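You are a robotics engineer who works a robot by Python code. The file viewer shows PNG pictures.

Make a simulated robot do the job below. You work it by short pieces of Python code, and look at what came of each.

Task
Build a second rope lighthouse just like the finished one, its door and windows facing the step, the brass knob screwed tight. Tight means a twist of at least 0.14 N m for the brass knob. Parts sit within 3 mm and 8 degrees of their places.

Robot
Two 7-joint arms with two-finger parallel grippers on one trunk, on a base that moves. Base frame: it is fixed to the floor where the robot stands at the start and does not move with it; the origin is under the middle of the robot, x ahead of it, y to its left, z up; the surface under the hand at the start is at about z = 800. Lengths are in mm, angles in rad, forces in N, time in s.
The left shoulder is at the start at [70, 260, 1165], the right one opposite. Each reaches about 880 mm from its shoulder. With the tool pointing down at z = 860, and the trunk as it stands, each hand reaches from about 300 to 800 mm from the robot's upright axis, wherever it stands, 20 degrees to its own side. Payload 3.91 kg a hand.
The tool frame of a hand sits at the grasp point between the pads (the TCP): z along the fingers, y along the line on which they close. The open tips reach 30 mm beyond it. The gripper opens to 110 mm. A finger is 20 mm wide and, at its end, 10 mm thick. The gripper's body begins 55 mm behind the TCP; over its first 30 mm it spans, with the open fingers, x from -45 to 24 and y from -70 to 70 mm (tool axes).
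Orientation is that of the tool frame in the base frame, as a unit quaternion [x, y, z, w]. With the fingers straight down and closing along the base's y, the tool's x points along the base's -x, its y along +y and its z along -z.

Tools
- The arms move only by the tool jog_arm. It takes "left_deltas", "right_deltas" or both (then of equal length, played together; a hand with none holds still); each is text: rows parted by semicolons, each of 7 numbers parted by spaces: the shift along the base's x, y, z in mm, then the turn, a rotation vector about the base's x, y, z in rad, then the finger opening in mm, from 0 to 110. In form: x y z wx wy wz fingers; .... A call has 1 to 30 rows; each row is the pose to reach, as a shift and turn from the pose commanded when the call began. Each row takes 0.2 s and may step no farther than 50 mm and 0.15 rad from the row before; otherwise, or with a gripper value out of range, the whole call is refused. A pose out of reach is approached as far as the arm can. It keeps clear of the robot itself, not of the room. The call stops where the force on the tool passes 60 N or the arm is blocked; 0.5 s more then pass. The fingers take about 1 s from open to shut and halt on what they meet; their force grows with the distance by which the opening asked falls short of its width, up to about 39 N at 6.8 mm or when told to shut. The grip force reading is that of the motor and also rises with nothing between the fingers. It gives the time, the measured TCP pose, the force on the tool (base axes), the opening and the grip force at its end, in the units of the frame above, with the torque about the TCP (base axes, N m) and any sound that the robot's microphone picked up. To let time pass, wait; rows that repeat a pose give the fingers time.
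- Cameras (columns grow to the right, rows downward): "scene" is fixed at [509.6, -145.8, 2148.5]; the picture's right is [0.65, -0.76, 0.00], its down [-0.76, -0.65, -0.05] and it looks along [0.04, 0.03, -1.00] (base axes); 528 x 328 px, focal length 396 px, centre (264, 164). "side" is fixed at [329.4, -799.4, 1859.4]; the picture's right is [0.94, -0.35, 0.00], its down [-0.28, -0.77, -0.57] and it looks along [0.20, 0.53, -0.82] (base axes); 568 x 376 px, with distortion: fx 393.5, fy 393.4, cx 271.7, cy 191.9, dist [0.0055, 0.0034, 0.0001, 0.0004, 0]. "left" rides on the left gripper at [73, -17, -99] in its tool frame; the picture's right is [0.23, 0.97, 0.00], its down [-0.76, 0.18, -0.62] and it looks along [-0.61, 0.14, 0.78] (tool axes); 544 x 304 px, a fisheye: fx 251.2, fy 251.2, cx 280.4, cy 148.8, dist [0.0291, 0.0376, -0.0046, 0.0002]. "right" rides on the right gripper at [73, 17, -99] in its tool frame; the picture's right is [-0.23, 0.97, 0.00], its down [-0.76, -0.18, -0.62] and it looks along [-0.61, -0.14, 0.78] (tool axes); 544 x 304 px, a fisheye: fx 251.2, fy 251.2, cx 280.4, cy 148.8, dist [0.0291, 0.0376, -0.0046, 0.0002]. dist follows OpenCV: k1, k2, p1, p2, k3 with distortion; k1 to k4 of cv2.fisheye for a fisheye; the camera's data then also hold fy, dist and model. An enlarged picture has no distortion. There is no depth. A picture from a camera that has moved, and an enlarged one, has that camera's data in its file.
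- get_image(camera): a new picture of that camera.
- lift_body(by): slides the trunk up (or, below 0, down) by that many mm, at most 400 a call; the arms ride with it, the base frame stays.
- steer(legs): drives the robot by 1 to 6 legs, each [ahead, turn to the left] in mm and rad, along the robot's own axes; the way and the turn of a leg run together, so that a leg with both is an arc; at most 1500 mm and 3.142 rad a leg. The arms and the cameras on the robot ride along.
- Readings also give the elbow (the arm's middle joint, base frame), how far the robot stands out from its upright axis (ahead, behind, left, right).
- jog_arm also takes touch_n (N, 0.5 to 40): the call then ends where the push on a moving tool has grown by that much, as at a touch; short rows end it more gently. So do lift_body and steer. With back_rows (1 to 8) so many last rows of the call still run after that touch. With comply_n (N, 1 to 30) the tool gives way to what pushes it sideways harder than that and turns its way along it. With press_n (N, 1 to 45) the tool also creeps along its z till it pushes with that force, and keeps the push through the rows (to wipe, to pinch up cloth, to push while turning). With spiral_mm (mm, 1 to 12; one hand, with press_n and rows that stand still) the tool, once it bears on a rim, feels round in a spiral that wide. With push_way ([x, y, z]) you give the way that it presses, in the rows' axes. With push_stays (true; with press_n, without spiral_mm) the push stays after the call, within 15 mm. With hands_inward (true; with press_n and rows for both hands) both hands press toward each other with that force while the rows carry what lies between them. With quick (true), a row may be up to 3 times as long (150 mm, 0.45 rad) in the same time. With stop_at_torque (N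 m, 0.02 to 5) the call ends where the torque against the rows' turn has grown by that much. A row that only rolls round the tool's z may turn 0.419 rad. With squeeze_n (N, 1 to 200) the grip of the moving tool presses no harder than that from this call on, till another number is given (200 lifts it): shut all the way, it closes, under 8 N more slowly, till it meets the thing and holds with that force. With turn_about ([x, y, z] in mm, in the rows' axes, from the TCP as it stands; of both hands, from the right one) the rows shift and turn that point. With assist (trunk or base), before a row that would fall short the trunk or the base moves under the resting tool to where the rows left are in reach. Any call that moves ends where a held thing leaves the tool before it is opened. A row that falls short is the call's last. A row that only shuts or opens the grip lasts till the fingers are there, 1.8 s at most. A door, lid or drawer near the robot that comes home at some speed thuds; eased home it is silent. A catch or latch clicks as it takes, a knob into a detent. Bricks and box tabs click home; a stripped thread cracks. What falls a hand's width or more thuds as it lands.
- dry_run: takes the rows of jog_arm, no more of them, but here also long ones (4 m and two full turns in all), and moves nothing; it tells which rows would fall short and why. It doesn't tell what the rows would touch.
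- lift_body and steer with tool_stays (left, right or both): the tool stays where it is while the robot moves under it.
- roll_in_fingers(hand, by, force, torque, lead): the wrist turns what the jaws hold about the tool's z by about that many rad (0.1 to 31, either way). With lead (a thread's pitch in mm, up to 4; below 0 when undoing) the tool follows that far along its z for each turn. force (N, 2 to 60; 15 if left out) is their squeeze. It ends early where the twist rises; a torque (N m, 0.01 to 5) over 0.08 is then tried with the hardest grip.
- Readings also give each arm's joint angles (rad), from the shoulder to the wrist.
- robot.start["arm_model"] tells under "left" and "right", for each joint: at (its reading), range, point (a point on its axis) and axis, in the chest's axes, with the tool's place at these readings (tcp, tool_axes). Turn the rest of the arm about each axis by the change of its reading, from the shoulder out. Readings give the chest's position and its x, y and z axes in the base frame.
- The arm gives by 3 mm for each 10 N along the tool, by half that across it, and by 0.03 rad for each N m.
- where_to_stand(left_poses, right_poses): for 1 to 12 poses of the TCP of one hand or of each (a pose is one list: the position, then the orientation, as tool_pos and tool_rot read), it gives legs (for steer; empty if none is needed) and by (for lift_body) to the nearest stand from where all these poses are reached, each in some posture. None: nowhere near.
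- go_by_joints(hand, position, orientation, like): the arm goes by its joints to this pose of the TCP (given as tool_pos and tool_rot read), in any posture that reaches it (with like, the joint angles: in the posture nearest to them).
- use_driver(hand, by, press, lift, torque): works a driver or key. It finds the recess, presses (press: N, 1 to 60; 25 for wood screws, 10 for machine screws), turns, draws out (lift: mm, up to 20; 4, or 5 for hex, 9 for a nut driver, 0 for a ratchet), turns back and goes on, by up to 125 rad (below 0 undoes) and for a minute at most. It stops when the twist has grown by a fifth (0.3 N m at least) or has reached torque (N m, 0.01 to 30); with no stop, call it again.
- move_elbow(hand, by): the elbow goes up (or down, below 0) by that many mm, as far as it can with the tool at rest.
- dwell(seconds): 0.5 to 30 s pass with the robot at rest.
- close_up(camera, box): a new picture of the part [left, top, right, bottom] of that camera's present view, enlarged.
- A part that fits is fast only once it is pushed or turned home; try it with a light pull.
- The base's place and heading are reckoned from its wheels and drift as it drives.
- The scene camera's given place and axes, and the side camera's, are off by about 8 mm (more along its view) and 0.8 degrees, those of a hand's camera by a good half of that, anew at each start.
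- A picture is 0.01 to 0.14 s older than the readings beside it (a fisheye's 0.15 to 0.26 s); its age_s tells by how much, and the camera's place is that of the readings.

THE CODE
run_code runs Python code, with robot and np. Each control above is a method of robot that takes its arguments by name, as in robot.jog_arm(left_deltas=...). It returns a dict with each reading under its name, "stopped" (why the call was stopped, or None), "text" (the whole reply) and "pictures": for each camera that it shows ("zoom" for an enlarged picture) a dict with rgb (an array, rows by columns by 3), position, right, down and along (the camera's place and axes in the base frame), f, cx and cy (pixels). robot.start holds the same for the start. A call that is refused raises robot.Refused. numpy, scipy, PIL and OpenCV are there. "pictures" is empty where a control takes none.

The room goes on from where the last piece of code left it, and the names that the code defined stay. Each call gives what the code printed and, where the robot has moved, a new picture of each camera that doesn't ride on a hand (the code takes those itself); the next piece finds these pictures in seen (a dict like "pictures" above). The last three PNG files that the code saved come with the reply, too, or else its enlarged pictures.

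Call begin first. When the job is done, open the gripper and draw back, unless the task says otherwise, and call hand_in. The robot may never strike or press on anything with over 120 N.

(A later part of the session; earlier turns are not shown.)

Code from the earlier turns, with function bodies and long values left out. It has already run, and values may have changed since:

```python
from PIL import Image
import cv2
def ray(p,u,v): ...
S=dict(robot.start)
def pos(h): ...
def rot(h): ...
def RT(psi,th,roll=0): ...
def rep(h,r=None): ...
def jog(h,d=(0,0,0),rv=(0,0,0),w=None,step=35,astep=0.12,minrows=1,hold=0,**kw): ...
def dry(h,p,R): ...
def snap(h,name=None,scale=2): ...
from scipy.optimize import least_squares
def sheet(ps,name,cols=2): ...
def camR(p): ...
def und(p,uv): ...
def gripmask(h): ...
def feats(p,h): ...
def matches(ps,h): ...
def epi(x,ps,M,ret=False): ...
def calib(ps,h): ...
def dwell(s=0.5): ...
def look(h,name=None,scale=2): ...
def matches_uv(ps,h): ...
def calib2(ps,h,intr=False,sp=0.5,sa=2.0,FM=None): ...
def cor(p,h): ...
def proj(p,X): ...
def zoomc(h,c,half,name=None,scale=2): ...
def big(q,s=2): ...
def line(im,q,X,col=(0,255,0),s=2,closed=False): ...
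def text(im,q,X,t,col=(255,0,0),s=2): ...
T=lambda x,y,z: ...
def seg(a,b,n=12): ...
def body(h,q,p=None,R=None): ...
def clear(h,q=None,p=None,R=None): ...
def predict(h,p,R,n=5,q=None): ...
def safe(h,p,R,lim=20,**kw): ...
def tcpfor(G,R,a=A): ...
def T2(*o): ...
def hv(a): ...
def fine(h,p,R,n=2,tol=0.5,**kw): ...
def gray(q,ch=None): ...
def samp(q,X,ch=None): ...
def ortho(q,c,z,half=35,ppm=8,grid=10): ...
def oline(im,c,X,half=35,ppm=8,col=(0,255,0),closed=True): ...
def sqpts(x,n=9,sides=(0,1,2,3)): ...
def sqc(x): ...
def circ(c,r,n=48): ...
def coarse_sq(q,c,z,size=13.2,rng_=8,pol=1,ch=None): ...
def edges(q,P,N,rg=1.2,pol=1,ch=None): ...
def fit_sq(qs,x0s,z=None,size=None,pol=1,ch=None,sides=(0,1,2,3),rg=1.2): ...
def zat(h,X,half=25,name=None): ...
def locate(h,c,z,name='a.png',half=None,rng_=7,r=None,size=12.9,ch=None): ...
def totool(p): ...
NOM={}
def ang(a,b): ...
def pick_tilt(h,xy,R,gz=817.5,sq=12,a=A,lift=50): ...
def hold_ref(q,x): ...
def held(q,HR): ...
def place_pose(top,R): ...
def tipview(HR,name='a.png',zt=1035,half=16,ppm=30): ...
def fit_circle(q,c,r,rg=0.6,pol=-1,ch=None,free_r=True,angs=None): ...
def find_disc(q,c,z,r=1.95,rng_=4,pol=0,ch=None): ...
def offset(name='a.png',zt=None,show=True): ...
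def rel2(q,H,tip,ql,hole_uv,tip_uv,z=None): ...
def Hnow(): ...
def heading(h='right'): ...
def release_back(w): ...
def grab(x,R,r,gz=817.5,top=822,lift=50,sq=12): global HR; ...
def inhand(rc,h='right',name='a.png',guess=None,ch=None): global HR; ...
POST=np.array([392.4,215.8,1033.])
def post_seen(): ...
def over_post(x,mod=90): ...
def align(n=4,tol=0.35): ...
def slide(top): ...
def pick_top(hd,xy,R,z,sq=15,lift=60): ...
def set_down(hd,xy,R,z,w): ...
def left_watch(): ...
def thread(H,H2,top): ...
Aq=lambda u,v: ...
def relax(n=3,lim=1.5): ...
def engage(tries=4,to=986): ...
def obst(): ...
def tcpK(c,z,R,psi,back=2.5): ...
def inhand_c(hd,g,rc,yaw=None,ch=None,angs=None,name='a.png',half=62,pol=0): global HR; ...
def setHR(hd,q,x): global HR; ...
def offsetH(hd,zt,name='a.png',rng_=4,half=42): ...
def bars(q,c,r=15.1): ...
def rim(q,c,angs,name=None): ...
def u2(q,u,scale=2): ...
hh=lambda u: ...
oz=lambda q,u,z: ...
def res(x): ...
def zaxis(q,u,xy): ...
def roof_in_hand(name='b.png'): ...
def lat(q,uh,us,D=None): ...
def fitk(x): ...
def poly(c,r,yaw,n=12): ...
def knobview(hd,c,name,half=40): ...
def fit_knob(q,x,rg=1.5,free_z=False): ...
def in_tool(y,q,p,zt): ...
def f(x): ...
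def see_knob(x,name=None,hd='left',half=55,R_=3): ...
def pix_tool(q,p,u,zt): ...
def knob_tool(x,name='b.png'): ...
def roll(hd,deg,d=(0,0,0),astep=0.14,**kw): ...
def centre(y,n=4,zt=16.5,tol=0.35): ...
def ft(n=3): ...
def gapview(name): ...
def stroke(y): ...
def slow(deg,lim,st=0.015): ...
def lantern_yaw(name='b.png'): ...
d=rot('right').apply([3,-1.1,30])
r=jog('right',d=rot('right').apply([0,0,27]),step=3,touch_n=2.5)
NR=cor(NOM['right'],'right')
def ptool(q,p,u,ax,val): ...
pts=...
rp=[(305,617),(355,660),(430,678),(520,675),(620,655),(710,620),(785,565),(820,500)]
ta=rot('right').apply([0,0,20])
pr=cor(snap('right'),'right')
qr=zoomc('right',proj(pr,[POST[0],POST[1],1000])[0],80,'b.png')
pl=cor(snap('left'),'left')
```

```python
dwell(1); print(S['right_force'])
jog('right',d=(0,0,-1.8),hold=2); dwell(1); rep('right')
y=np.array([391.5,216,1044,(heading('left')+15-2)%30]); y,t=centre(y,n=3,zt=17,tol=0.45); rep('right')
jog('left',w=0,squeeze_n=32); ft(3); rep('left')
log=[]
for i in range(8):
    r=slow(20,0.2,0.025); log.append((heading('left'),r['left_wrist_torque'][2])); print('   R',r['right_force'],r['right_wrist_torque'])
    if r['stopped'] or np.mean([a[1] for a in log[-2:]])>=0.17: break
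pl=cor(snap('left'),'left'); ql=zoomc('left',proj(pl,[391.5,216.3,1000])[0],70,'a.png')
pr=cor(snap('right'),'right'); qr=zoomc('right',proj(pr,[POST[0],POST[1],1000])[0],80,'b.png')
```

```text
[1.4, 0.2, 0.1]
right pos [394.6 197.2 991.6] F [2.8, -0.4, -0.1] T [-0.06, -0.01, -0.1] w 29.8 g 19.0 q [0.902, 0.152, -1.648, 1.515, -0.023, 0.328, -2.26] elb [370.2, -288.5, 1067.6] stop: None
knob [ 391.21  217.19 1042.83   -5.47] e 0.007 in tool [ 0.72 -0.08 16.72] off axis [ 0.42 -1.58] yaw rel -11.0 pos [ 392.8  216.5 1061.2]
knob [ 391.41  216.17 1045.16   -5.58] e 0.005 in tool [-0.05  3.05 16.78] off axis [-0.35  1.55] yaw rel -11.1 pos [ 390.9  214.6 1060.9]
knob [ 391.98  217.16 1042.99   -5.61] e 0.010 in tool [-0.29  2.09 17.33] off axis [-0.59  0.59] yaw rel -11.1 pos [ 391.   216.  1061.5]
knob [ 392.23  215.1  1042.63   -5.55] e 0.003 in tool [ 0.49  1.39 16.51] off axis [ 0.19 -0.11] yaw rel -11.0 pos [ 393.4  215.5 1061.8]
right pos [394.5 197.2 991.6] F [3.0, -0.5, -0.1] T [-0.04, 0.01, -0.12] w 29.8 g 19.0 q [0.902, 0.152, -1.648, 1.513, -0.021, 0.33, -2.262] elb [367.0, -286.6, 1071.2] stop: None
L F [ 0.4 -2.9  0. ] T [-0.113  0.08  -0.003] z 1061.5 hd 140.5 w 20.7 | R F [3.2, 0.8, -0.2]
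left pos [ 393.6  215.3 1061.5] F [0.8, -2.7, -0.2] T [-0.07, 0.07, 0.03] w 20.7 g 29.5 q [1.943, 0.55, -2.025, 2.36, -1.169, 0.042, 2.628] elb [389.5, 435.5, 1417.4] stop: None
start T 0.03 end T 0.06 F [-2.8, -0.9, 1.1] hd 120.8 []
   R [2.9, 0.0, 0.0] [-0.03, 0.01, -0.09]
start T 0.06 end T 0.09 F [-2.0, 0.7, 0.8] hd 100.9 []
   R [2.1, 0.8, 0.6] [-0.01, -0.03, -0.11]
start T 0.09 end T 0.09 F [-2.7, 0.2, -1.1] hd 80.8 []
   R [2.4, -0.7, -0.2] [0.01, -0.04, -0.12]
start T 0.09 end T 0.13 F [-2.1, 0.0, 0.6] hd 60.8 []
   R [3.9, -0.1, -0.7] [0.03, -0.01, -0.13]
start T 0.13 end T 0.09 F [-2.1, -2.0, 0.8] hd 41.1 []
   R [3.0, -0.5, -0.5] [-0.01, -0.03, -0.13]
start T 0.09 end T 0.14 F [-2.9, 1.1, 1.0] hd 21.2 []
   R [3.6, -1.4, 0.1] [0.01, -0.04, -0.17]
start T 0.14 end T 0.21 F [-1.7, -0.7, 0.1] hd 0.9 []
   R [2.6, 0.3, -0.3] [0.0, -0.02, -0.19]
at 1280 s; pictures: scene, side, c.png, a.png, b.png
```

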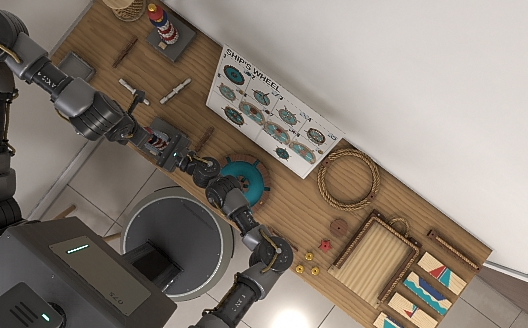

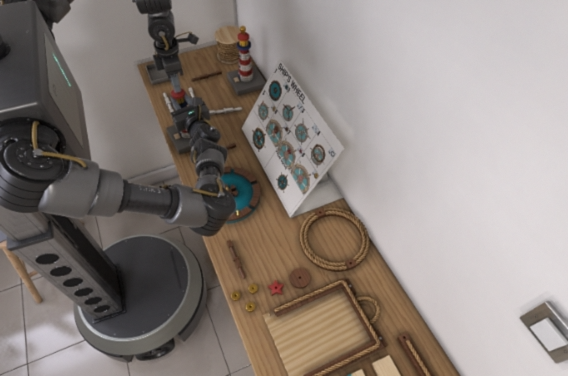

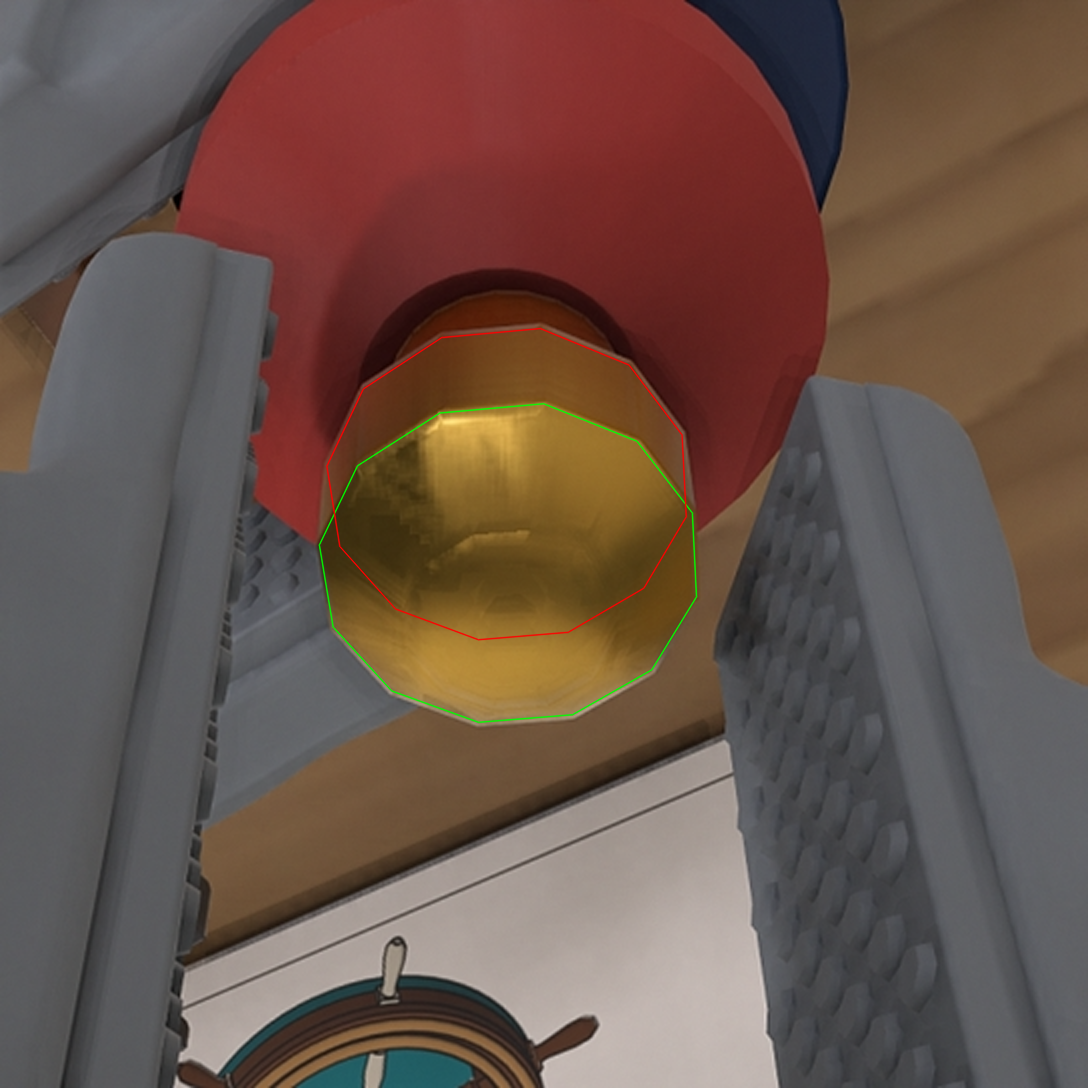

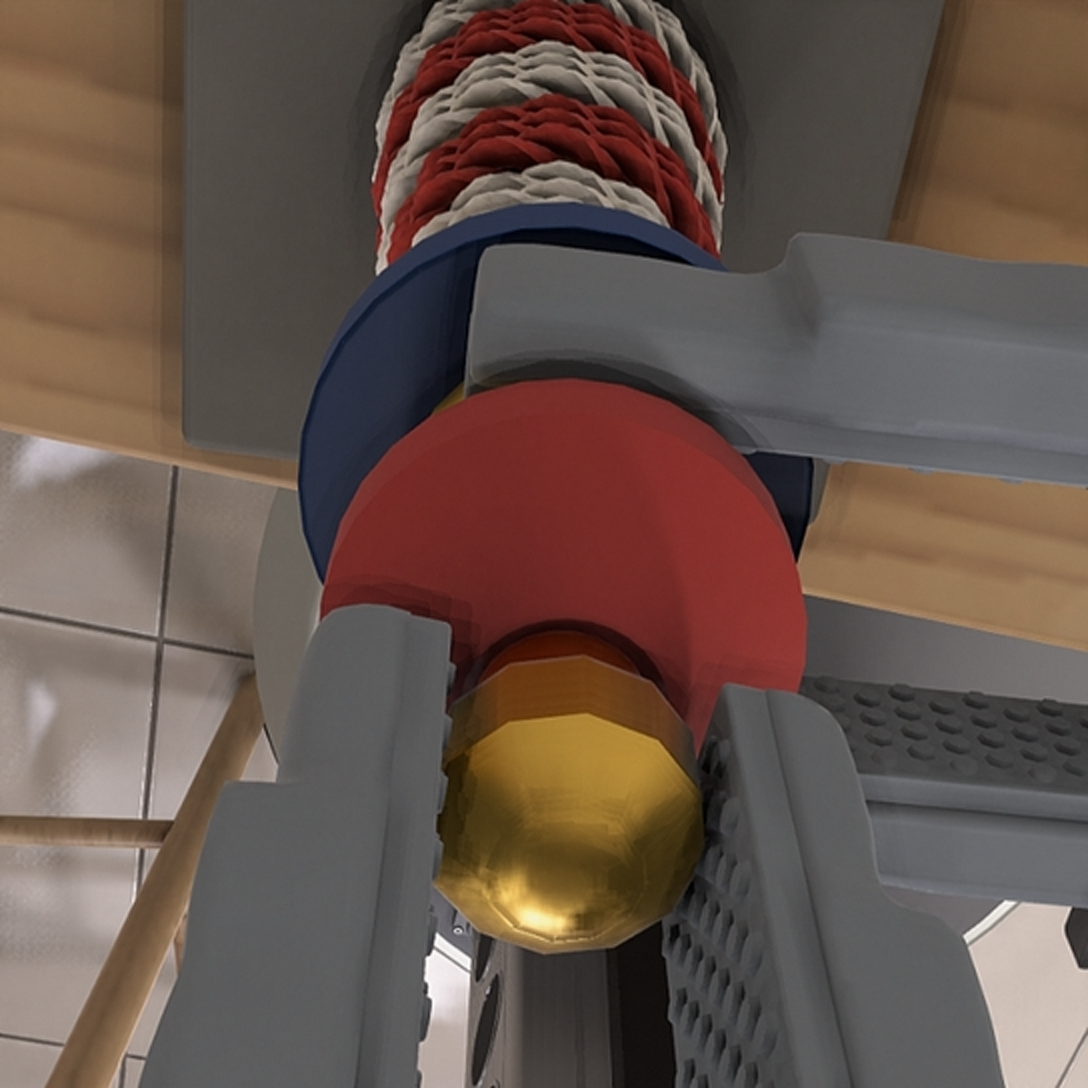

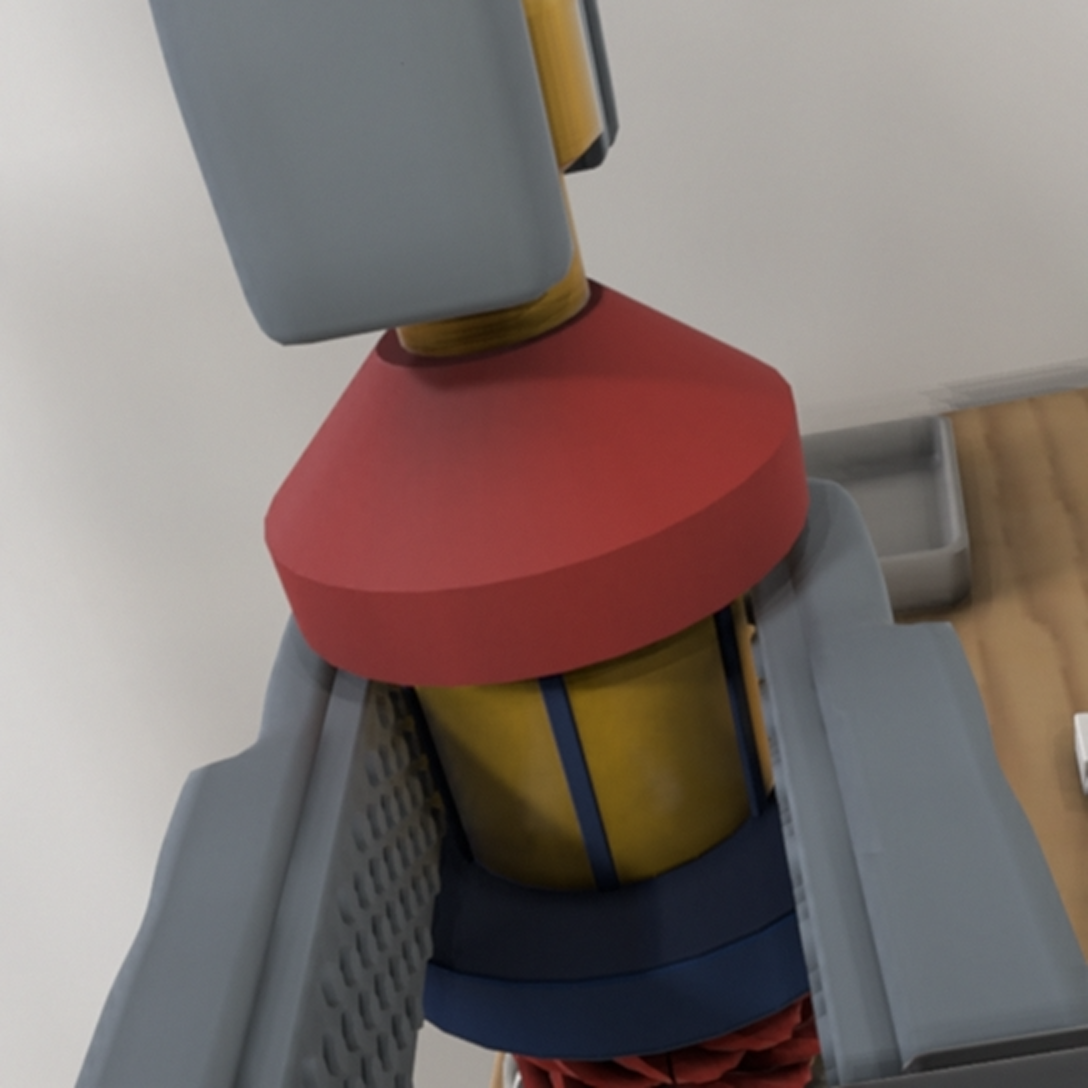

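```python
log2=[]
for i in range(10):
    r=slow(6,0.2,0.015); log2.append(r['left_wrist_torque'][2]); print('   R',r['right_force'],r['right_wrist_torque'])
    if r['stopped'] or (len(log2)>=3 and np.mean(log2[-3:])>=0.21): break
print(log2); ft(3)
pl=cor(snap('left'),'left'); ql=zoomc('left',proj(pl,[391.5,216.3,1000])[0],70,'a.png')
```

```text
start T 0.21 end T 0.22 F [-2.2, -0.6, -0.4] hd -5.0 []
   R [1.3, 0.1, -1.1] [0.0, -0.01, -0.24]
start T 0.22 end T 0.19 F [-1.6, -1.9, -0.1] hd -11.1 []
   R [2.6, -1.0, -0.9] [-0.03, -0.07, -0.15]
start T 0.19 end T 0.2 F [0.0, 2.0, 1.5] hd -16.7 []
   R [1.7, -1.2, 0.0] [-0.01, -0.05, -0.11]
start T 0.2 end T 0.22 F [0.4, 1.2, 0.2] hd -23.1 []
   R [1.6, -1.1, 0.5] [-0.04, -0.02, -0.19]
start T 0.22 end T 0.21 F [1.4, 1.0, -0.2] hd -28.8 []
   R [1.2, -0.2, 0.0] [-0.03, -0.05, -0.19]
[0.22, 0.19, 0.2, 0.22, 0.21]
L F [0.8 2.2 0. ] T [ 0.017 -0.027  0.08 ] z 1060.1 hd -29.1 w 20.8 | R F [1.3, -0.8, 0.4]
at 1289 s; pictures: scene, side, a.png
```

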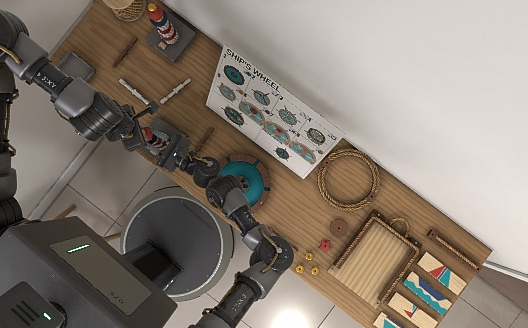

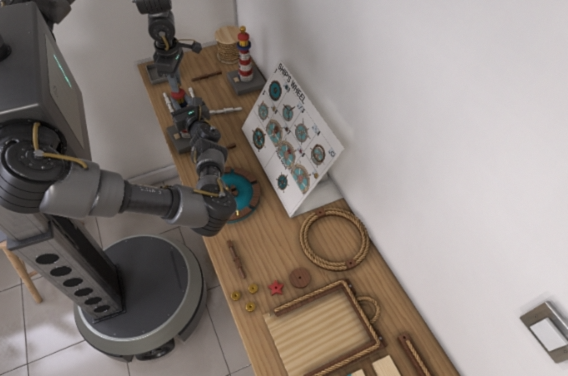

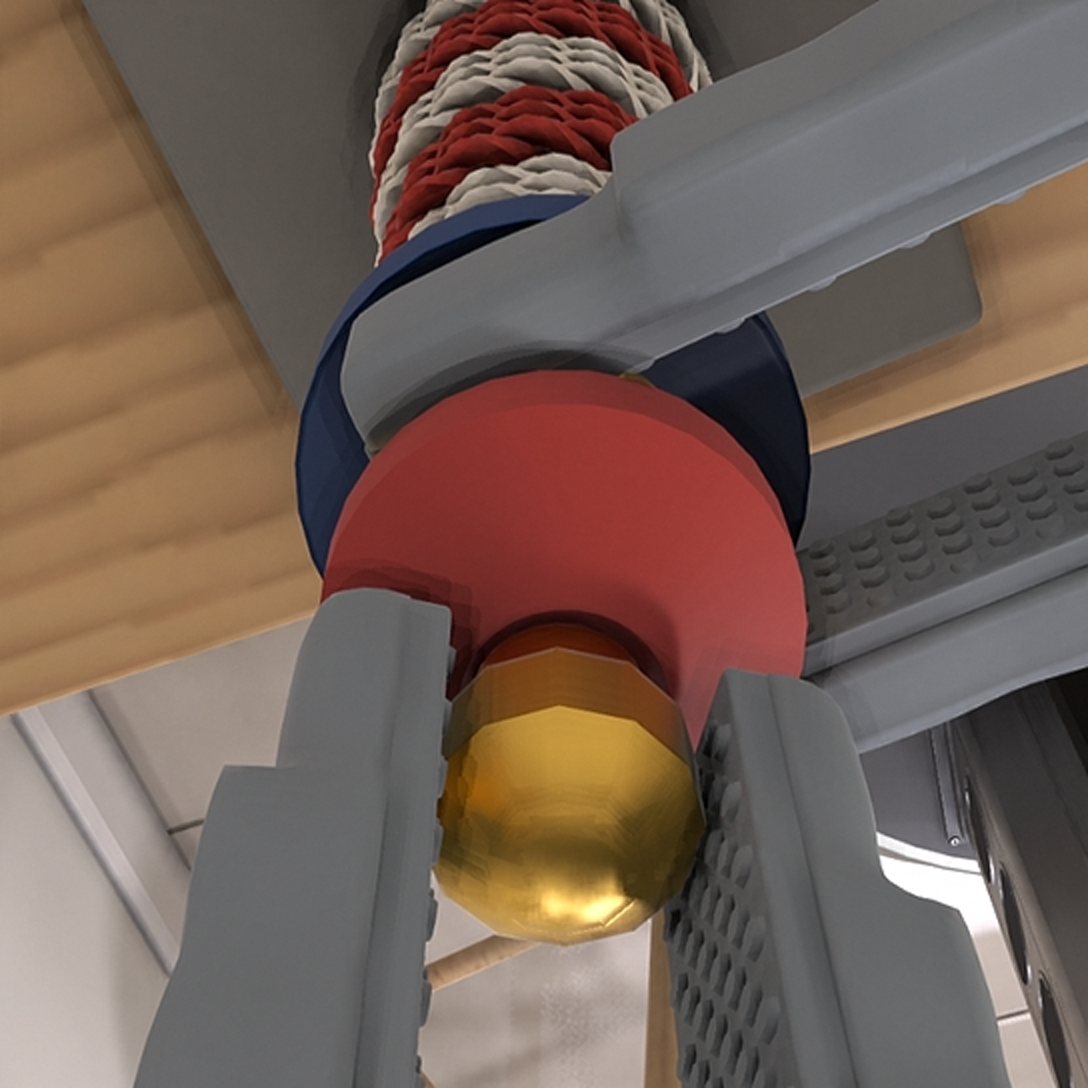

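```python
def kyaw():
    best=None
    g=pos('left')+rot('left').apply([0.3,1.5,17])
    dwell(); p=cor(snap('left'),'left'); q=zoomc('left',proj(p,g)[0],45)
    for y0 in [0,10,20]:
        for dx in [-1,0,1]:
            x=np.r_[g+dx*hv(heading('left')),y0]
            for it in range(2): x,e=fit_knob(q,x,0.8,it==1)
            P=np.array([x[:3]+[0,0,0 if hv(x[3]+15+30*i)@(x[:3]-q['position'])>0 else -8.7]+hv(x[3]+15+30*i)*10.625+hv(x[3]+105+30*i)*s_ for i in range(12) for s_ in (-2.2,0,2.2)]); N=np.repeat([hv(x[3]+15+30*i) for i in range(12)],3,0)
            sc=np.mean(samp(q,P-0.15*N,(0.5,0.5,-1.4))-samp(q,P+0.15*N,(0.5,0.5,-1.4)))
            if best is None or sc>best[0]: best=(sc,x)
    x=best[1]; im=big(q); line(im,q,poly(x,11,x[3])); line(im,q,poly(x[:3]-[0,0,8.7],11,x[3]),(255,0,0)); Image.fromarray(im).save('c.png')
    print('knob yaw %.1f'%(x[3]%30),'hand %.1f'%heading('left')); return x
jog('left',w=0,squeeze_n=200); dwell(3); kyaw(); F,T0=ft(5); rep('left')
r=roll('left',-14,astep=0.01,stop_at_torque=float(round(0.235-T0[2],3))); print(r['left_wrist_torque'],r['right_wrist_torque'],r['text'][-250:]); kyaw();
```

```text
knob yaw 16.1 hand -29.4
L F [1.2 2.1 1.2] T [ 0.002 -0.02   0.05 ] z 1060.1 hd -29.4 w 20.7 | R F [2.2, -0.3, 0.4]
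left pos [ 392.5  216.2 1060.1] F [1.2, 2.6, 1.1] T [0.0, -0.04, 0.07] w 20.7 g 38.7 q [1.923, 0.557, -1.983, 2.349, -1.208, 0.07, -0.342] elb [390.5, 437.2, 1402.8] stop: None
STOPPED: stopped in row 6 (left hand): the torque grew by the amount asked; the commanded pose is now the measured one
[0.02, -0.01, -0.03] [-0.02, -0.02, -0.03] tands out: [490.0, 284.0, 511.0, 349.0]
chest position: [-0.5, -0.1, 1304.2]
chest axes: [[1.0, 0.0, 0.0], [0.0, 1.0, 0.0], [0.0, 0.0, 1.0]]
stopped in row 6 (left hand): the torque grew by the amount asked; the commanded pose is now the measured one
knob yaw 0.1 hand -31.6
at 1299 s; pictures: scene, side, c.png
```

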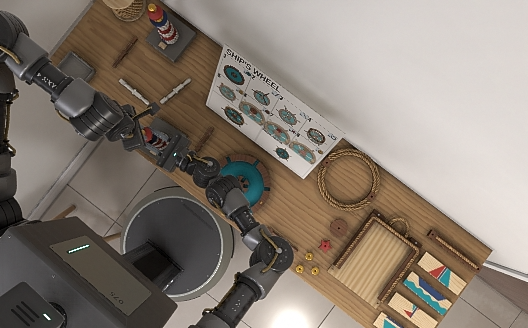

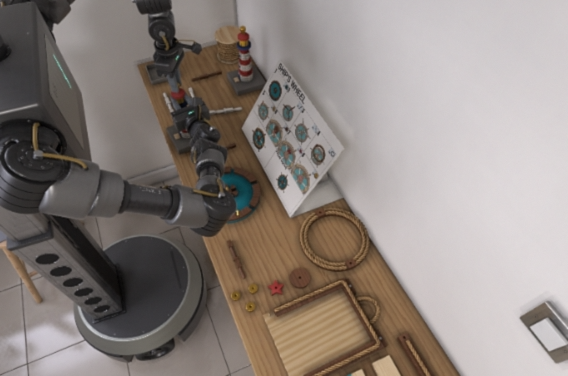

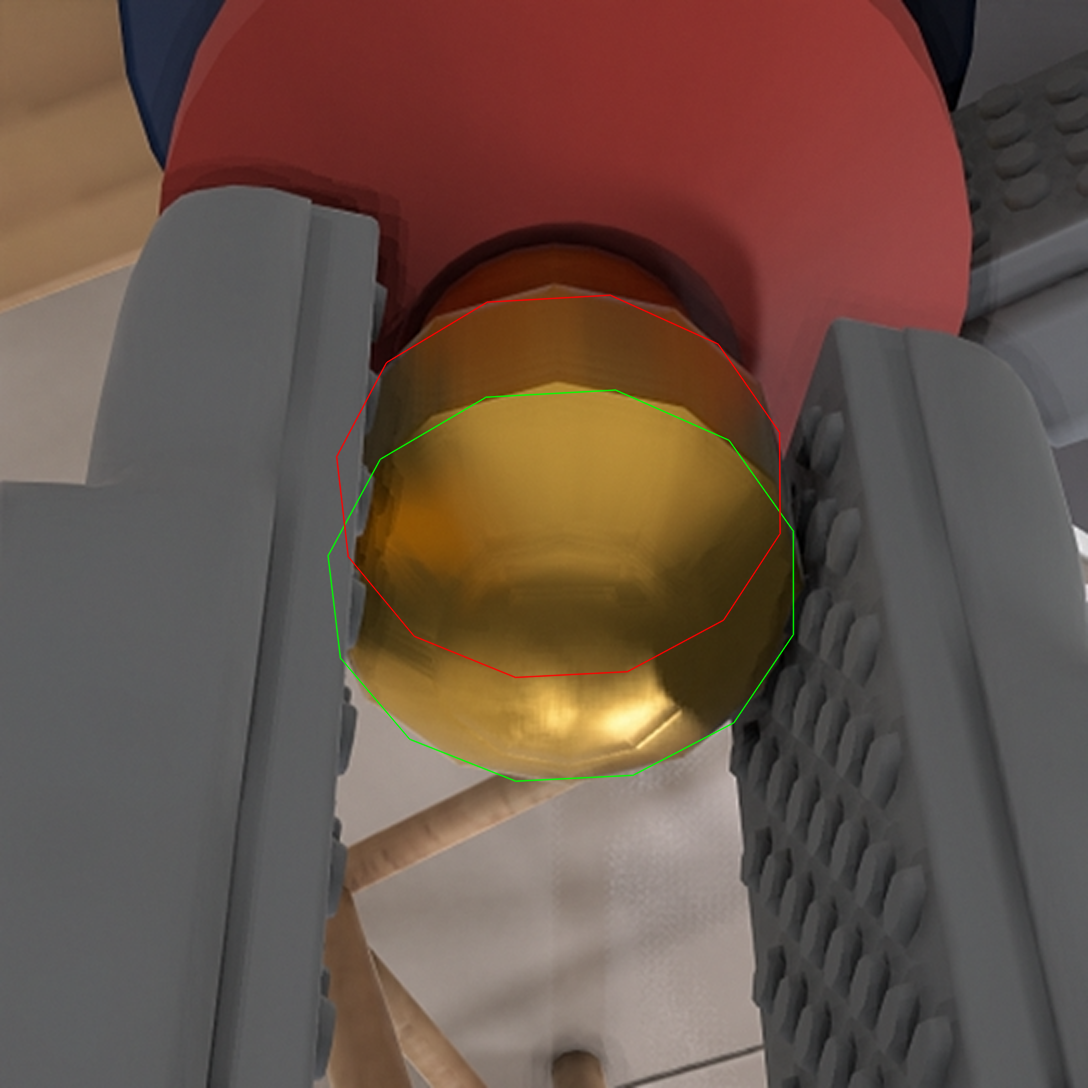

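```python
jog('left',w=45); dwell(); rep('left'); rep('right')
jog('left',d=(0,0,45),step=8,touch_n=4)
jog('right',w=50); dwell(); rep('right')
r=jog('right',d=rot('right').apply([0,0,-70]),step=5,touch_n=3); dwell(); rep('right')
safe('left',[440,300,1110],RT(-70,20),w=110)
safe('left',[440,370,1070],RT(-97,65))
safe('left',[425,360,1050],RT(-100,76))
safe('right',[400,70,1020],RT(92,85),w=110); dwell()
pr=cor(snap('right','c.png'),'right'); qr=zoomc('right',proj(pr,[POST[0],POST[1],1005])[0],50,'a.png')
pl=cor(snap('left'),'left'); ql=zoomc('left',proj(pl,[POST[0],POST[1],930])[0],110,'b.png')
```

```text
left pos [ 392.6  216.3 1060. ] F [0.1, -0.7, -0.6] T [-0.01, -0.01, 0.01] w 44.8 g 0.1 q [1.92, 0.557, -1.981, 2.346, -1.21, 0.072, -0.384] elb [392.9, 436.0, 1408.0] stop: None
right pos [394.  197.3 991.3] F [0.6, -0.2, 0.1] T [0.04, -0.02, -0.01] w 29.8 g 19.0 q [0.904, 0.154, -1.646, 1.52, -0.021, 0.323, -2.258] elb [364.9, -287.3, 1068.5] stop: None
right pos [393.6 195.6 991.4] F [-0.2, 0.3, -1.0] T [0.02, 0.02, 0.02] w 50.0 g 0.1 q [0.902, 0.152, -1.646, 1.52, -0.021, 0.323, -2.258] elb [364.9, -287.3, 1068.5] stop: None
right pos [404.8 127.6 988.6] F [-0.6, -0.1, 0.1] T [-0.02, -0.01, 0.02] w 50.0 g 0.1 q [0.915, 0.319, -1.644, 1.623, -0.028, 0.389, -2.262] elb [362.2, -349.3, 1078.5] stop: None
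   left [ 439.3  298.9 1110.8] q [1.998, 1.059, -1.92, 2.227, -1.11, 0.195, -1.581] clear [(74, 'upper', 'lwall'), (84, 'fore', 'lwall')]
   left [ 441.4  372.  1068.6] q [1.651, 1.257, -2.016, 1.651, -0.684, 1.056, -2.573] clear [(38, 'upper', 'lwall'), (48, 'fore', 'lwall')]
   left [ 424.4  358.6 1048.7] q [1.466, 1.23, -1.976, 1.606, -0.51, 1.22, -2.56] clear [(42, 'upper', 'lwall'), (52, 'fore', 'lwall')]
   right [ 400.6   69.7 1021.9] q [0.951, 0.515, -1.62, 1.916, -0.047, 0.141, -2.224] clear [(178, 'grip', 'tower'), (184, 'grip', 'table')]
at 1315 s; pictures: scene, side, c.png, a.png, b.png
```

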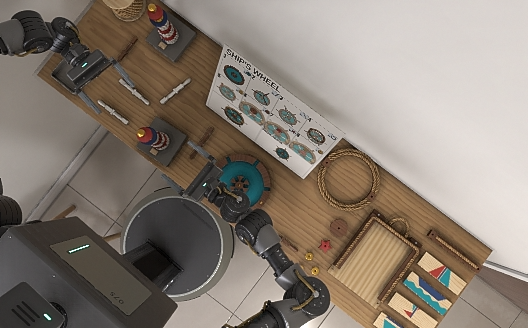

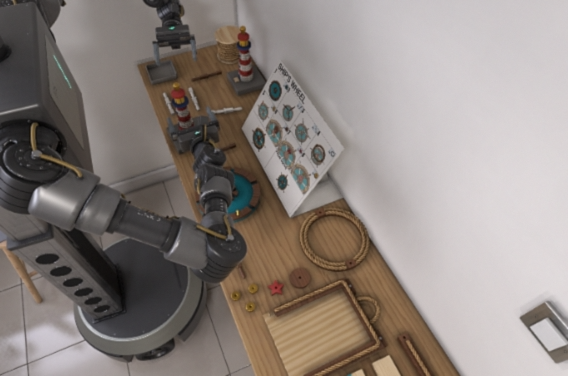

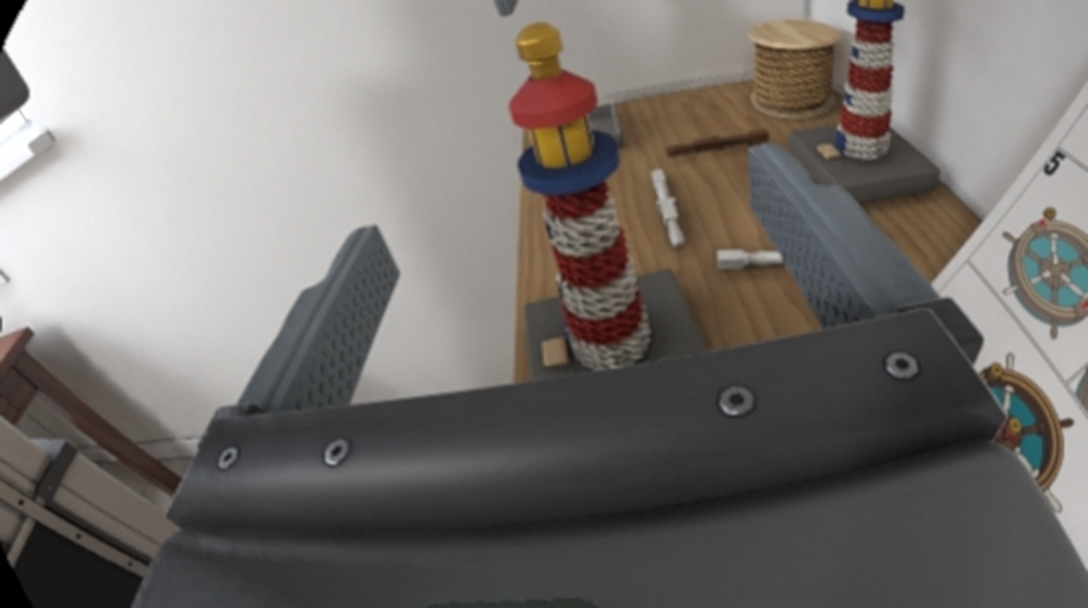

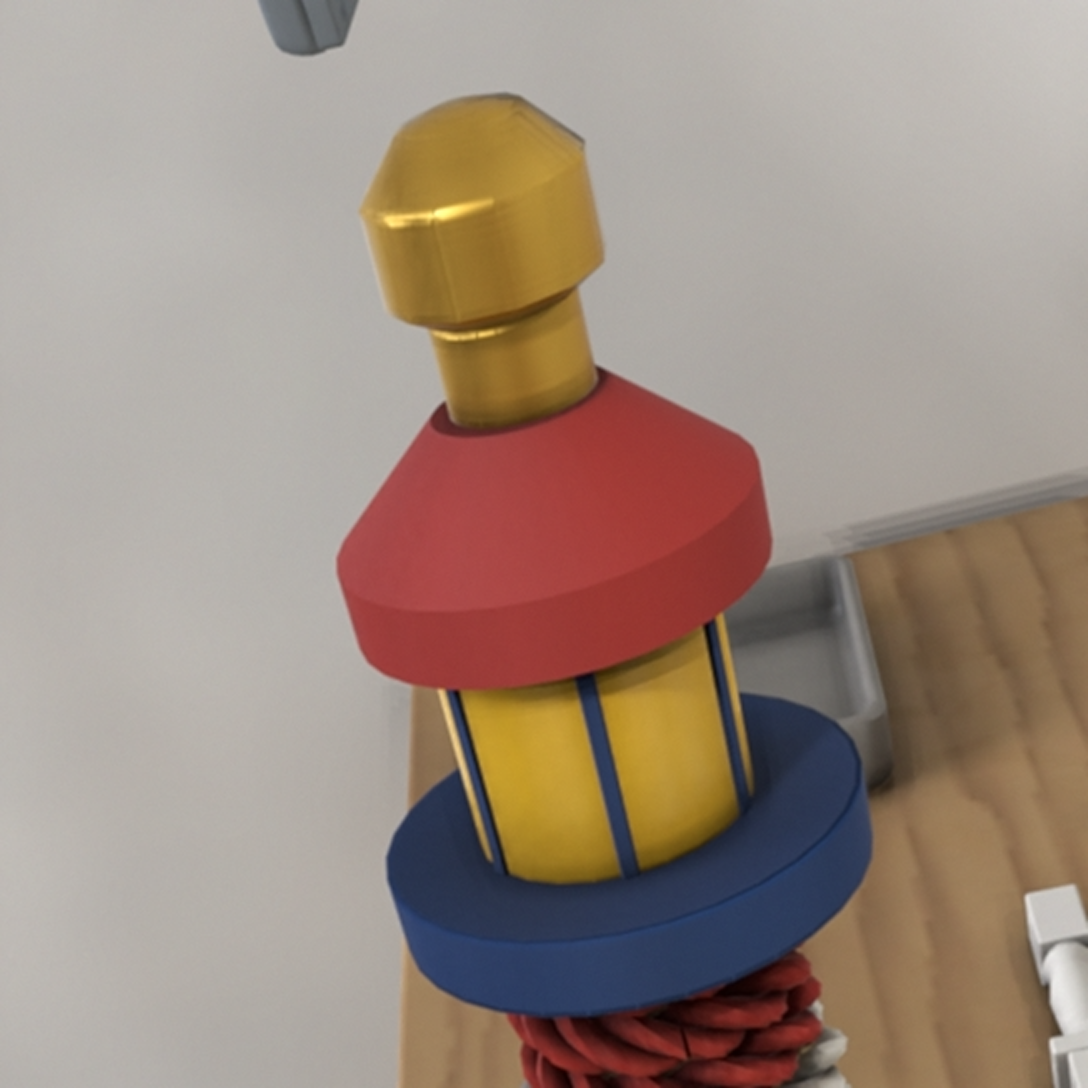

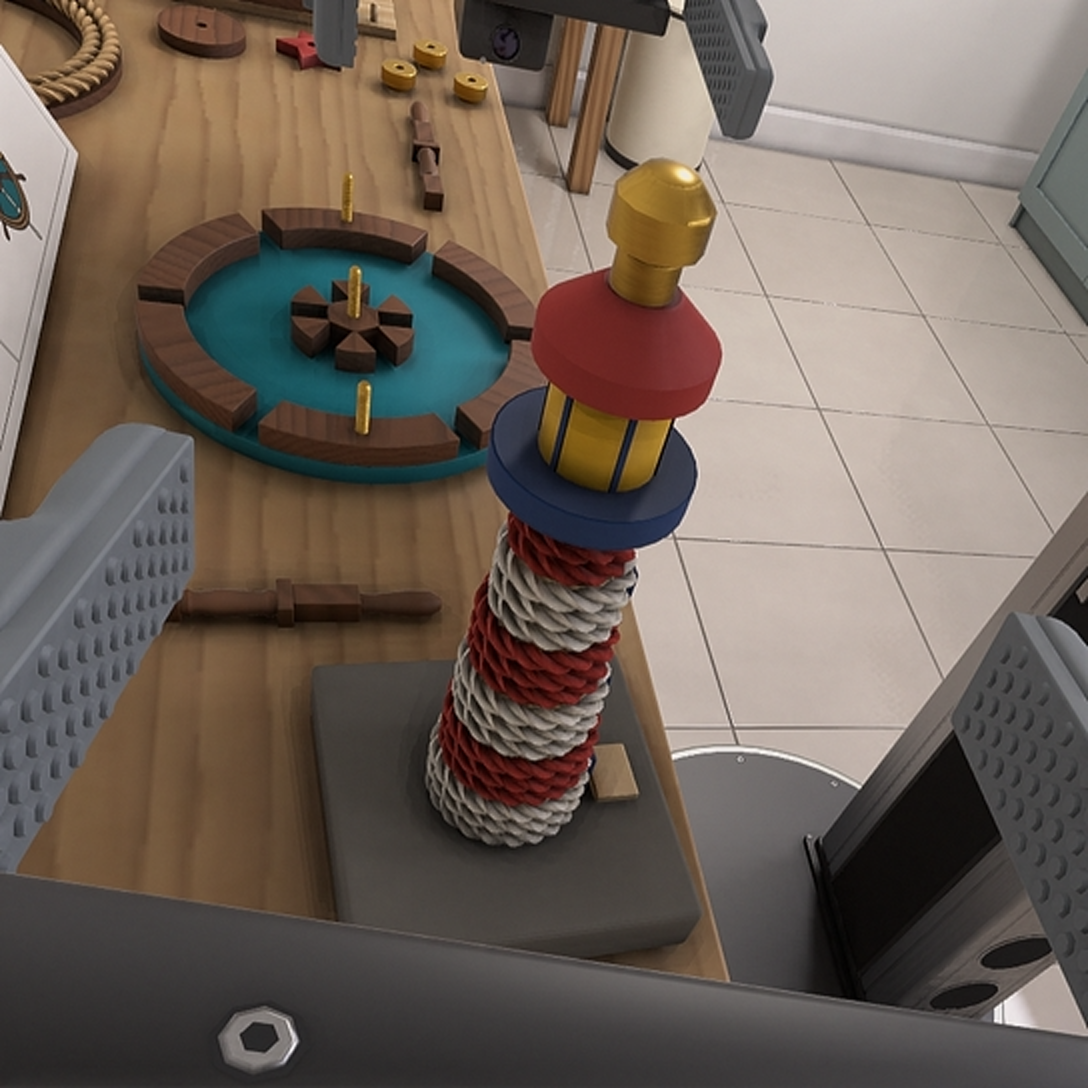

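```python
q0=qr; dwell(20)
pr=cor(snap('right'),'right'); q1_=zoomc('right',proj(pr,[POST[0],POST[1],1005])[0],50)
print('change over 20 s',np.abs(cv2.GaussianBlur(q0['rgb'].astype(np.float32),(0,0),1.5)-cv2.GaussianBlur(q1_['rgb'].astype(np.float32),(0,0),1.5)).max(), q0['along'],q1_['along'])
pts=[(388,862),(410,908),(470,934),(560,942),(660,924),(750,888),(820,842),(862,780),(845,728),(790,700),(410,812)]
V=np.array([oz(q0,u,978.6) for u in pts]); s=least_squares(lambda x:np.linalg.norm(V[:,:2]-x[:2],axis=1)-x[2],[392,216,27])
B=np.array([oz(q0,u,978.6) for u in [(501,873),(630,876),(745,808)]]); print('gallery',s.x.round(1),'bars',(np.degrees(np.arctan2(*(B[:,:2]-s.x[:2])[:,::-1].T))%60).round(1))
safe('right',[405,85,950],RT(97,55),touch_n=5); dwell()
pr=cor(snap('right'),'right'); qp=zoomc('right',proj(pr,[392,200,820])[0],90); Image.fromarray(ortho(qp,[392,200],820,100,5)).save('c.png')
pv=np.array([305,100,975.]); Rv=RT(58,78); print(dry('right',pv,Rv)[:200],predict('right',pv,Rv))
```

```text
change over 20 s 30.7846 [-0.15988625  0.72219794 -0.67295359] [-0.15994183  0.72216166 -0.67297931]
gallery [394.1 217.4  26.8] bars [34.4 33.6 37.6]
   right [404.1  84.  949.9] q [1.185, 0.344, -1.77, 1.829, -0.408, -0.08, -2.051] clear [(140, 'grip', 'tower'), (149, 'grip', 'table')]
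every row is in reach ([(138, 'upper', 'table'), (141, 'grip', 'tower'), (144, 'grip', 'tower')], array([ 0.42,  0.32, -1.71,  2.17,  0.68, -0.61, -2.98]))
at 1339 s; pictures: scene, side, c.png
```

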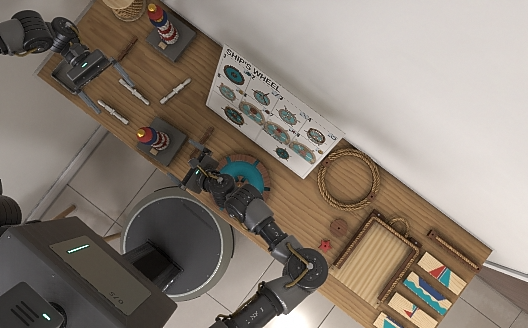

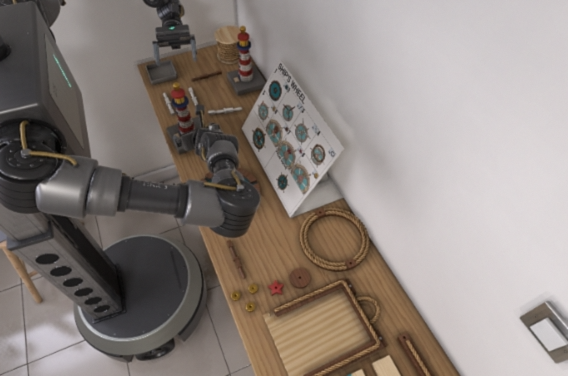

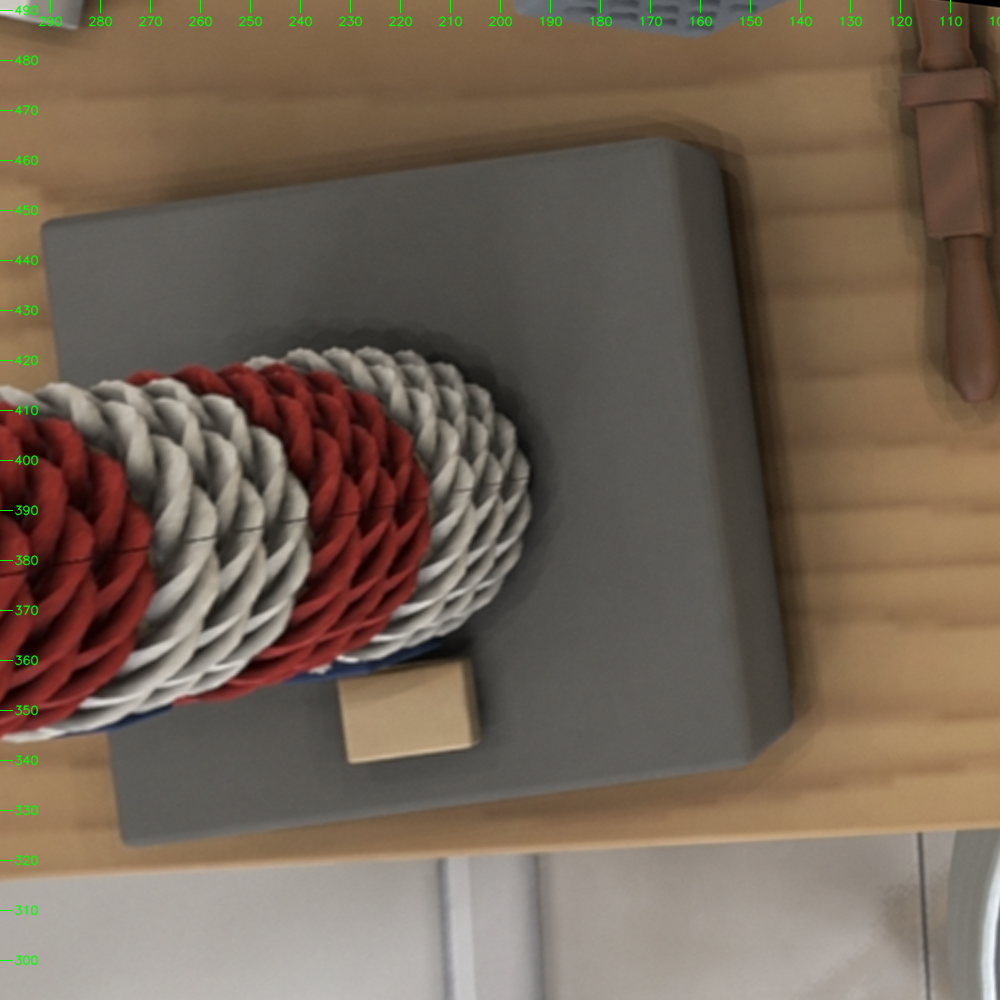

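```python
A_=q0['rgb'][30:240,150:330]; B_=q1_['rgb'][30:240,150:330]
print(q0['rgb'].mean((0,1)),q1_['rgb'].mean((0,1)))
Image.fromarray(cv2.resize(np.hstack([A_,B_]),None,fx=3,fy=3,interpolation=cv2.INTER_CUBIC)).save('c.png')
safe('right',[350,90,975],RT(78,70),touch_n=5)
safe('right',[312,100,990],RT(62,80),touch_n=5); dwell()
pr=cor(snap('right'),'right'); print(proj(pr,[[392,216,1050],[392,216,820],[680,428,1050],[680,428,820]]))
qa=zoomc('right',proj(pr,[392,216,950])[0],125,'a.png'); qb=zoomc('right',proj(pr,[680,428,935])[0],60,'b.png')
```

```text
[157.14464952 139.68092425 127.8880366 ] [159.87371256 142.1199212  130.11979955]
   right [349.5  89.3 975.1] q [0.862, 0.443, -1.705, 2.105, 0.0, -0.476, -2.274] clear [(155, 'grip', 'table'), (156, 'grip', 'tower')]
   right [312.1 100.6 990. ] q [0.449, 0.365, -1.639, 2.185, 0.504, -0.576, -2.871] clear [(169, 'grip', 'tower'), (177, 'grip', 'table')]
[[275.36977877 -41.00574302]
 [314.59011678 145.71804675]
 [351.52701893 -71.6571898 ]
 [360.04362177  32.40524864]]
at 1345 s; pictures: scene, side, c.png, a.png, b.png
```

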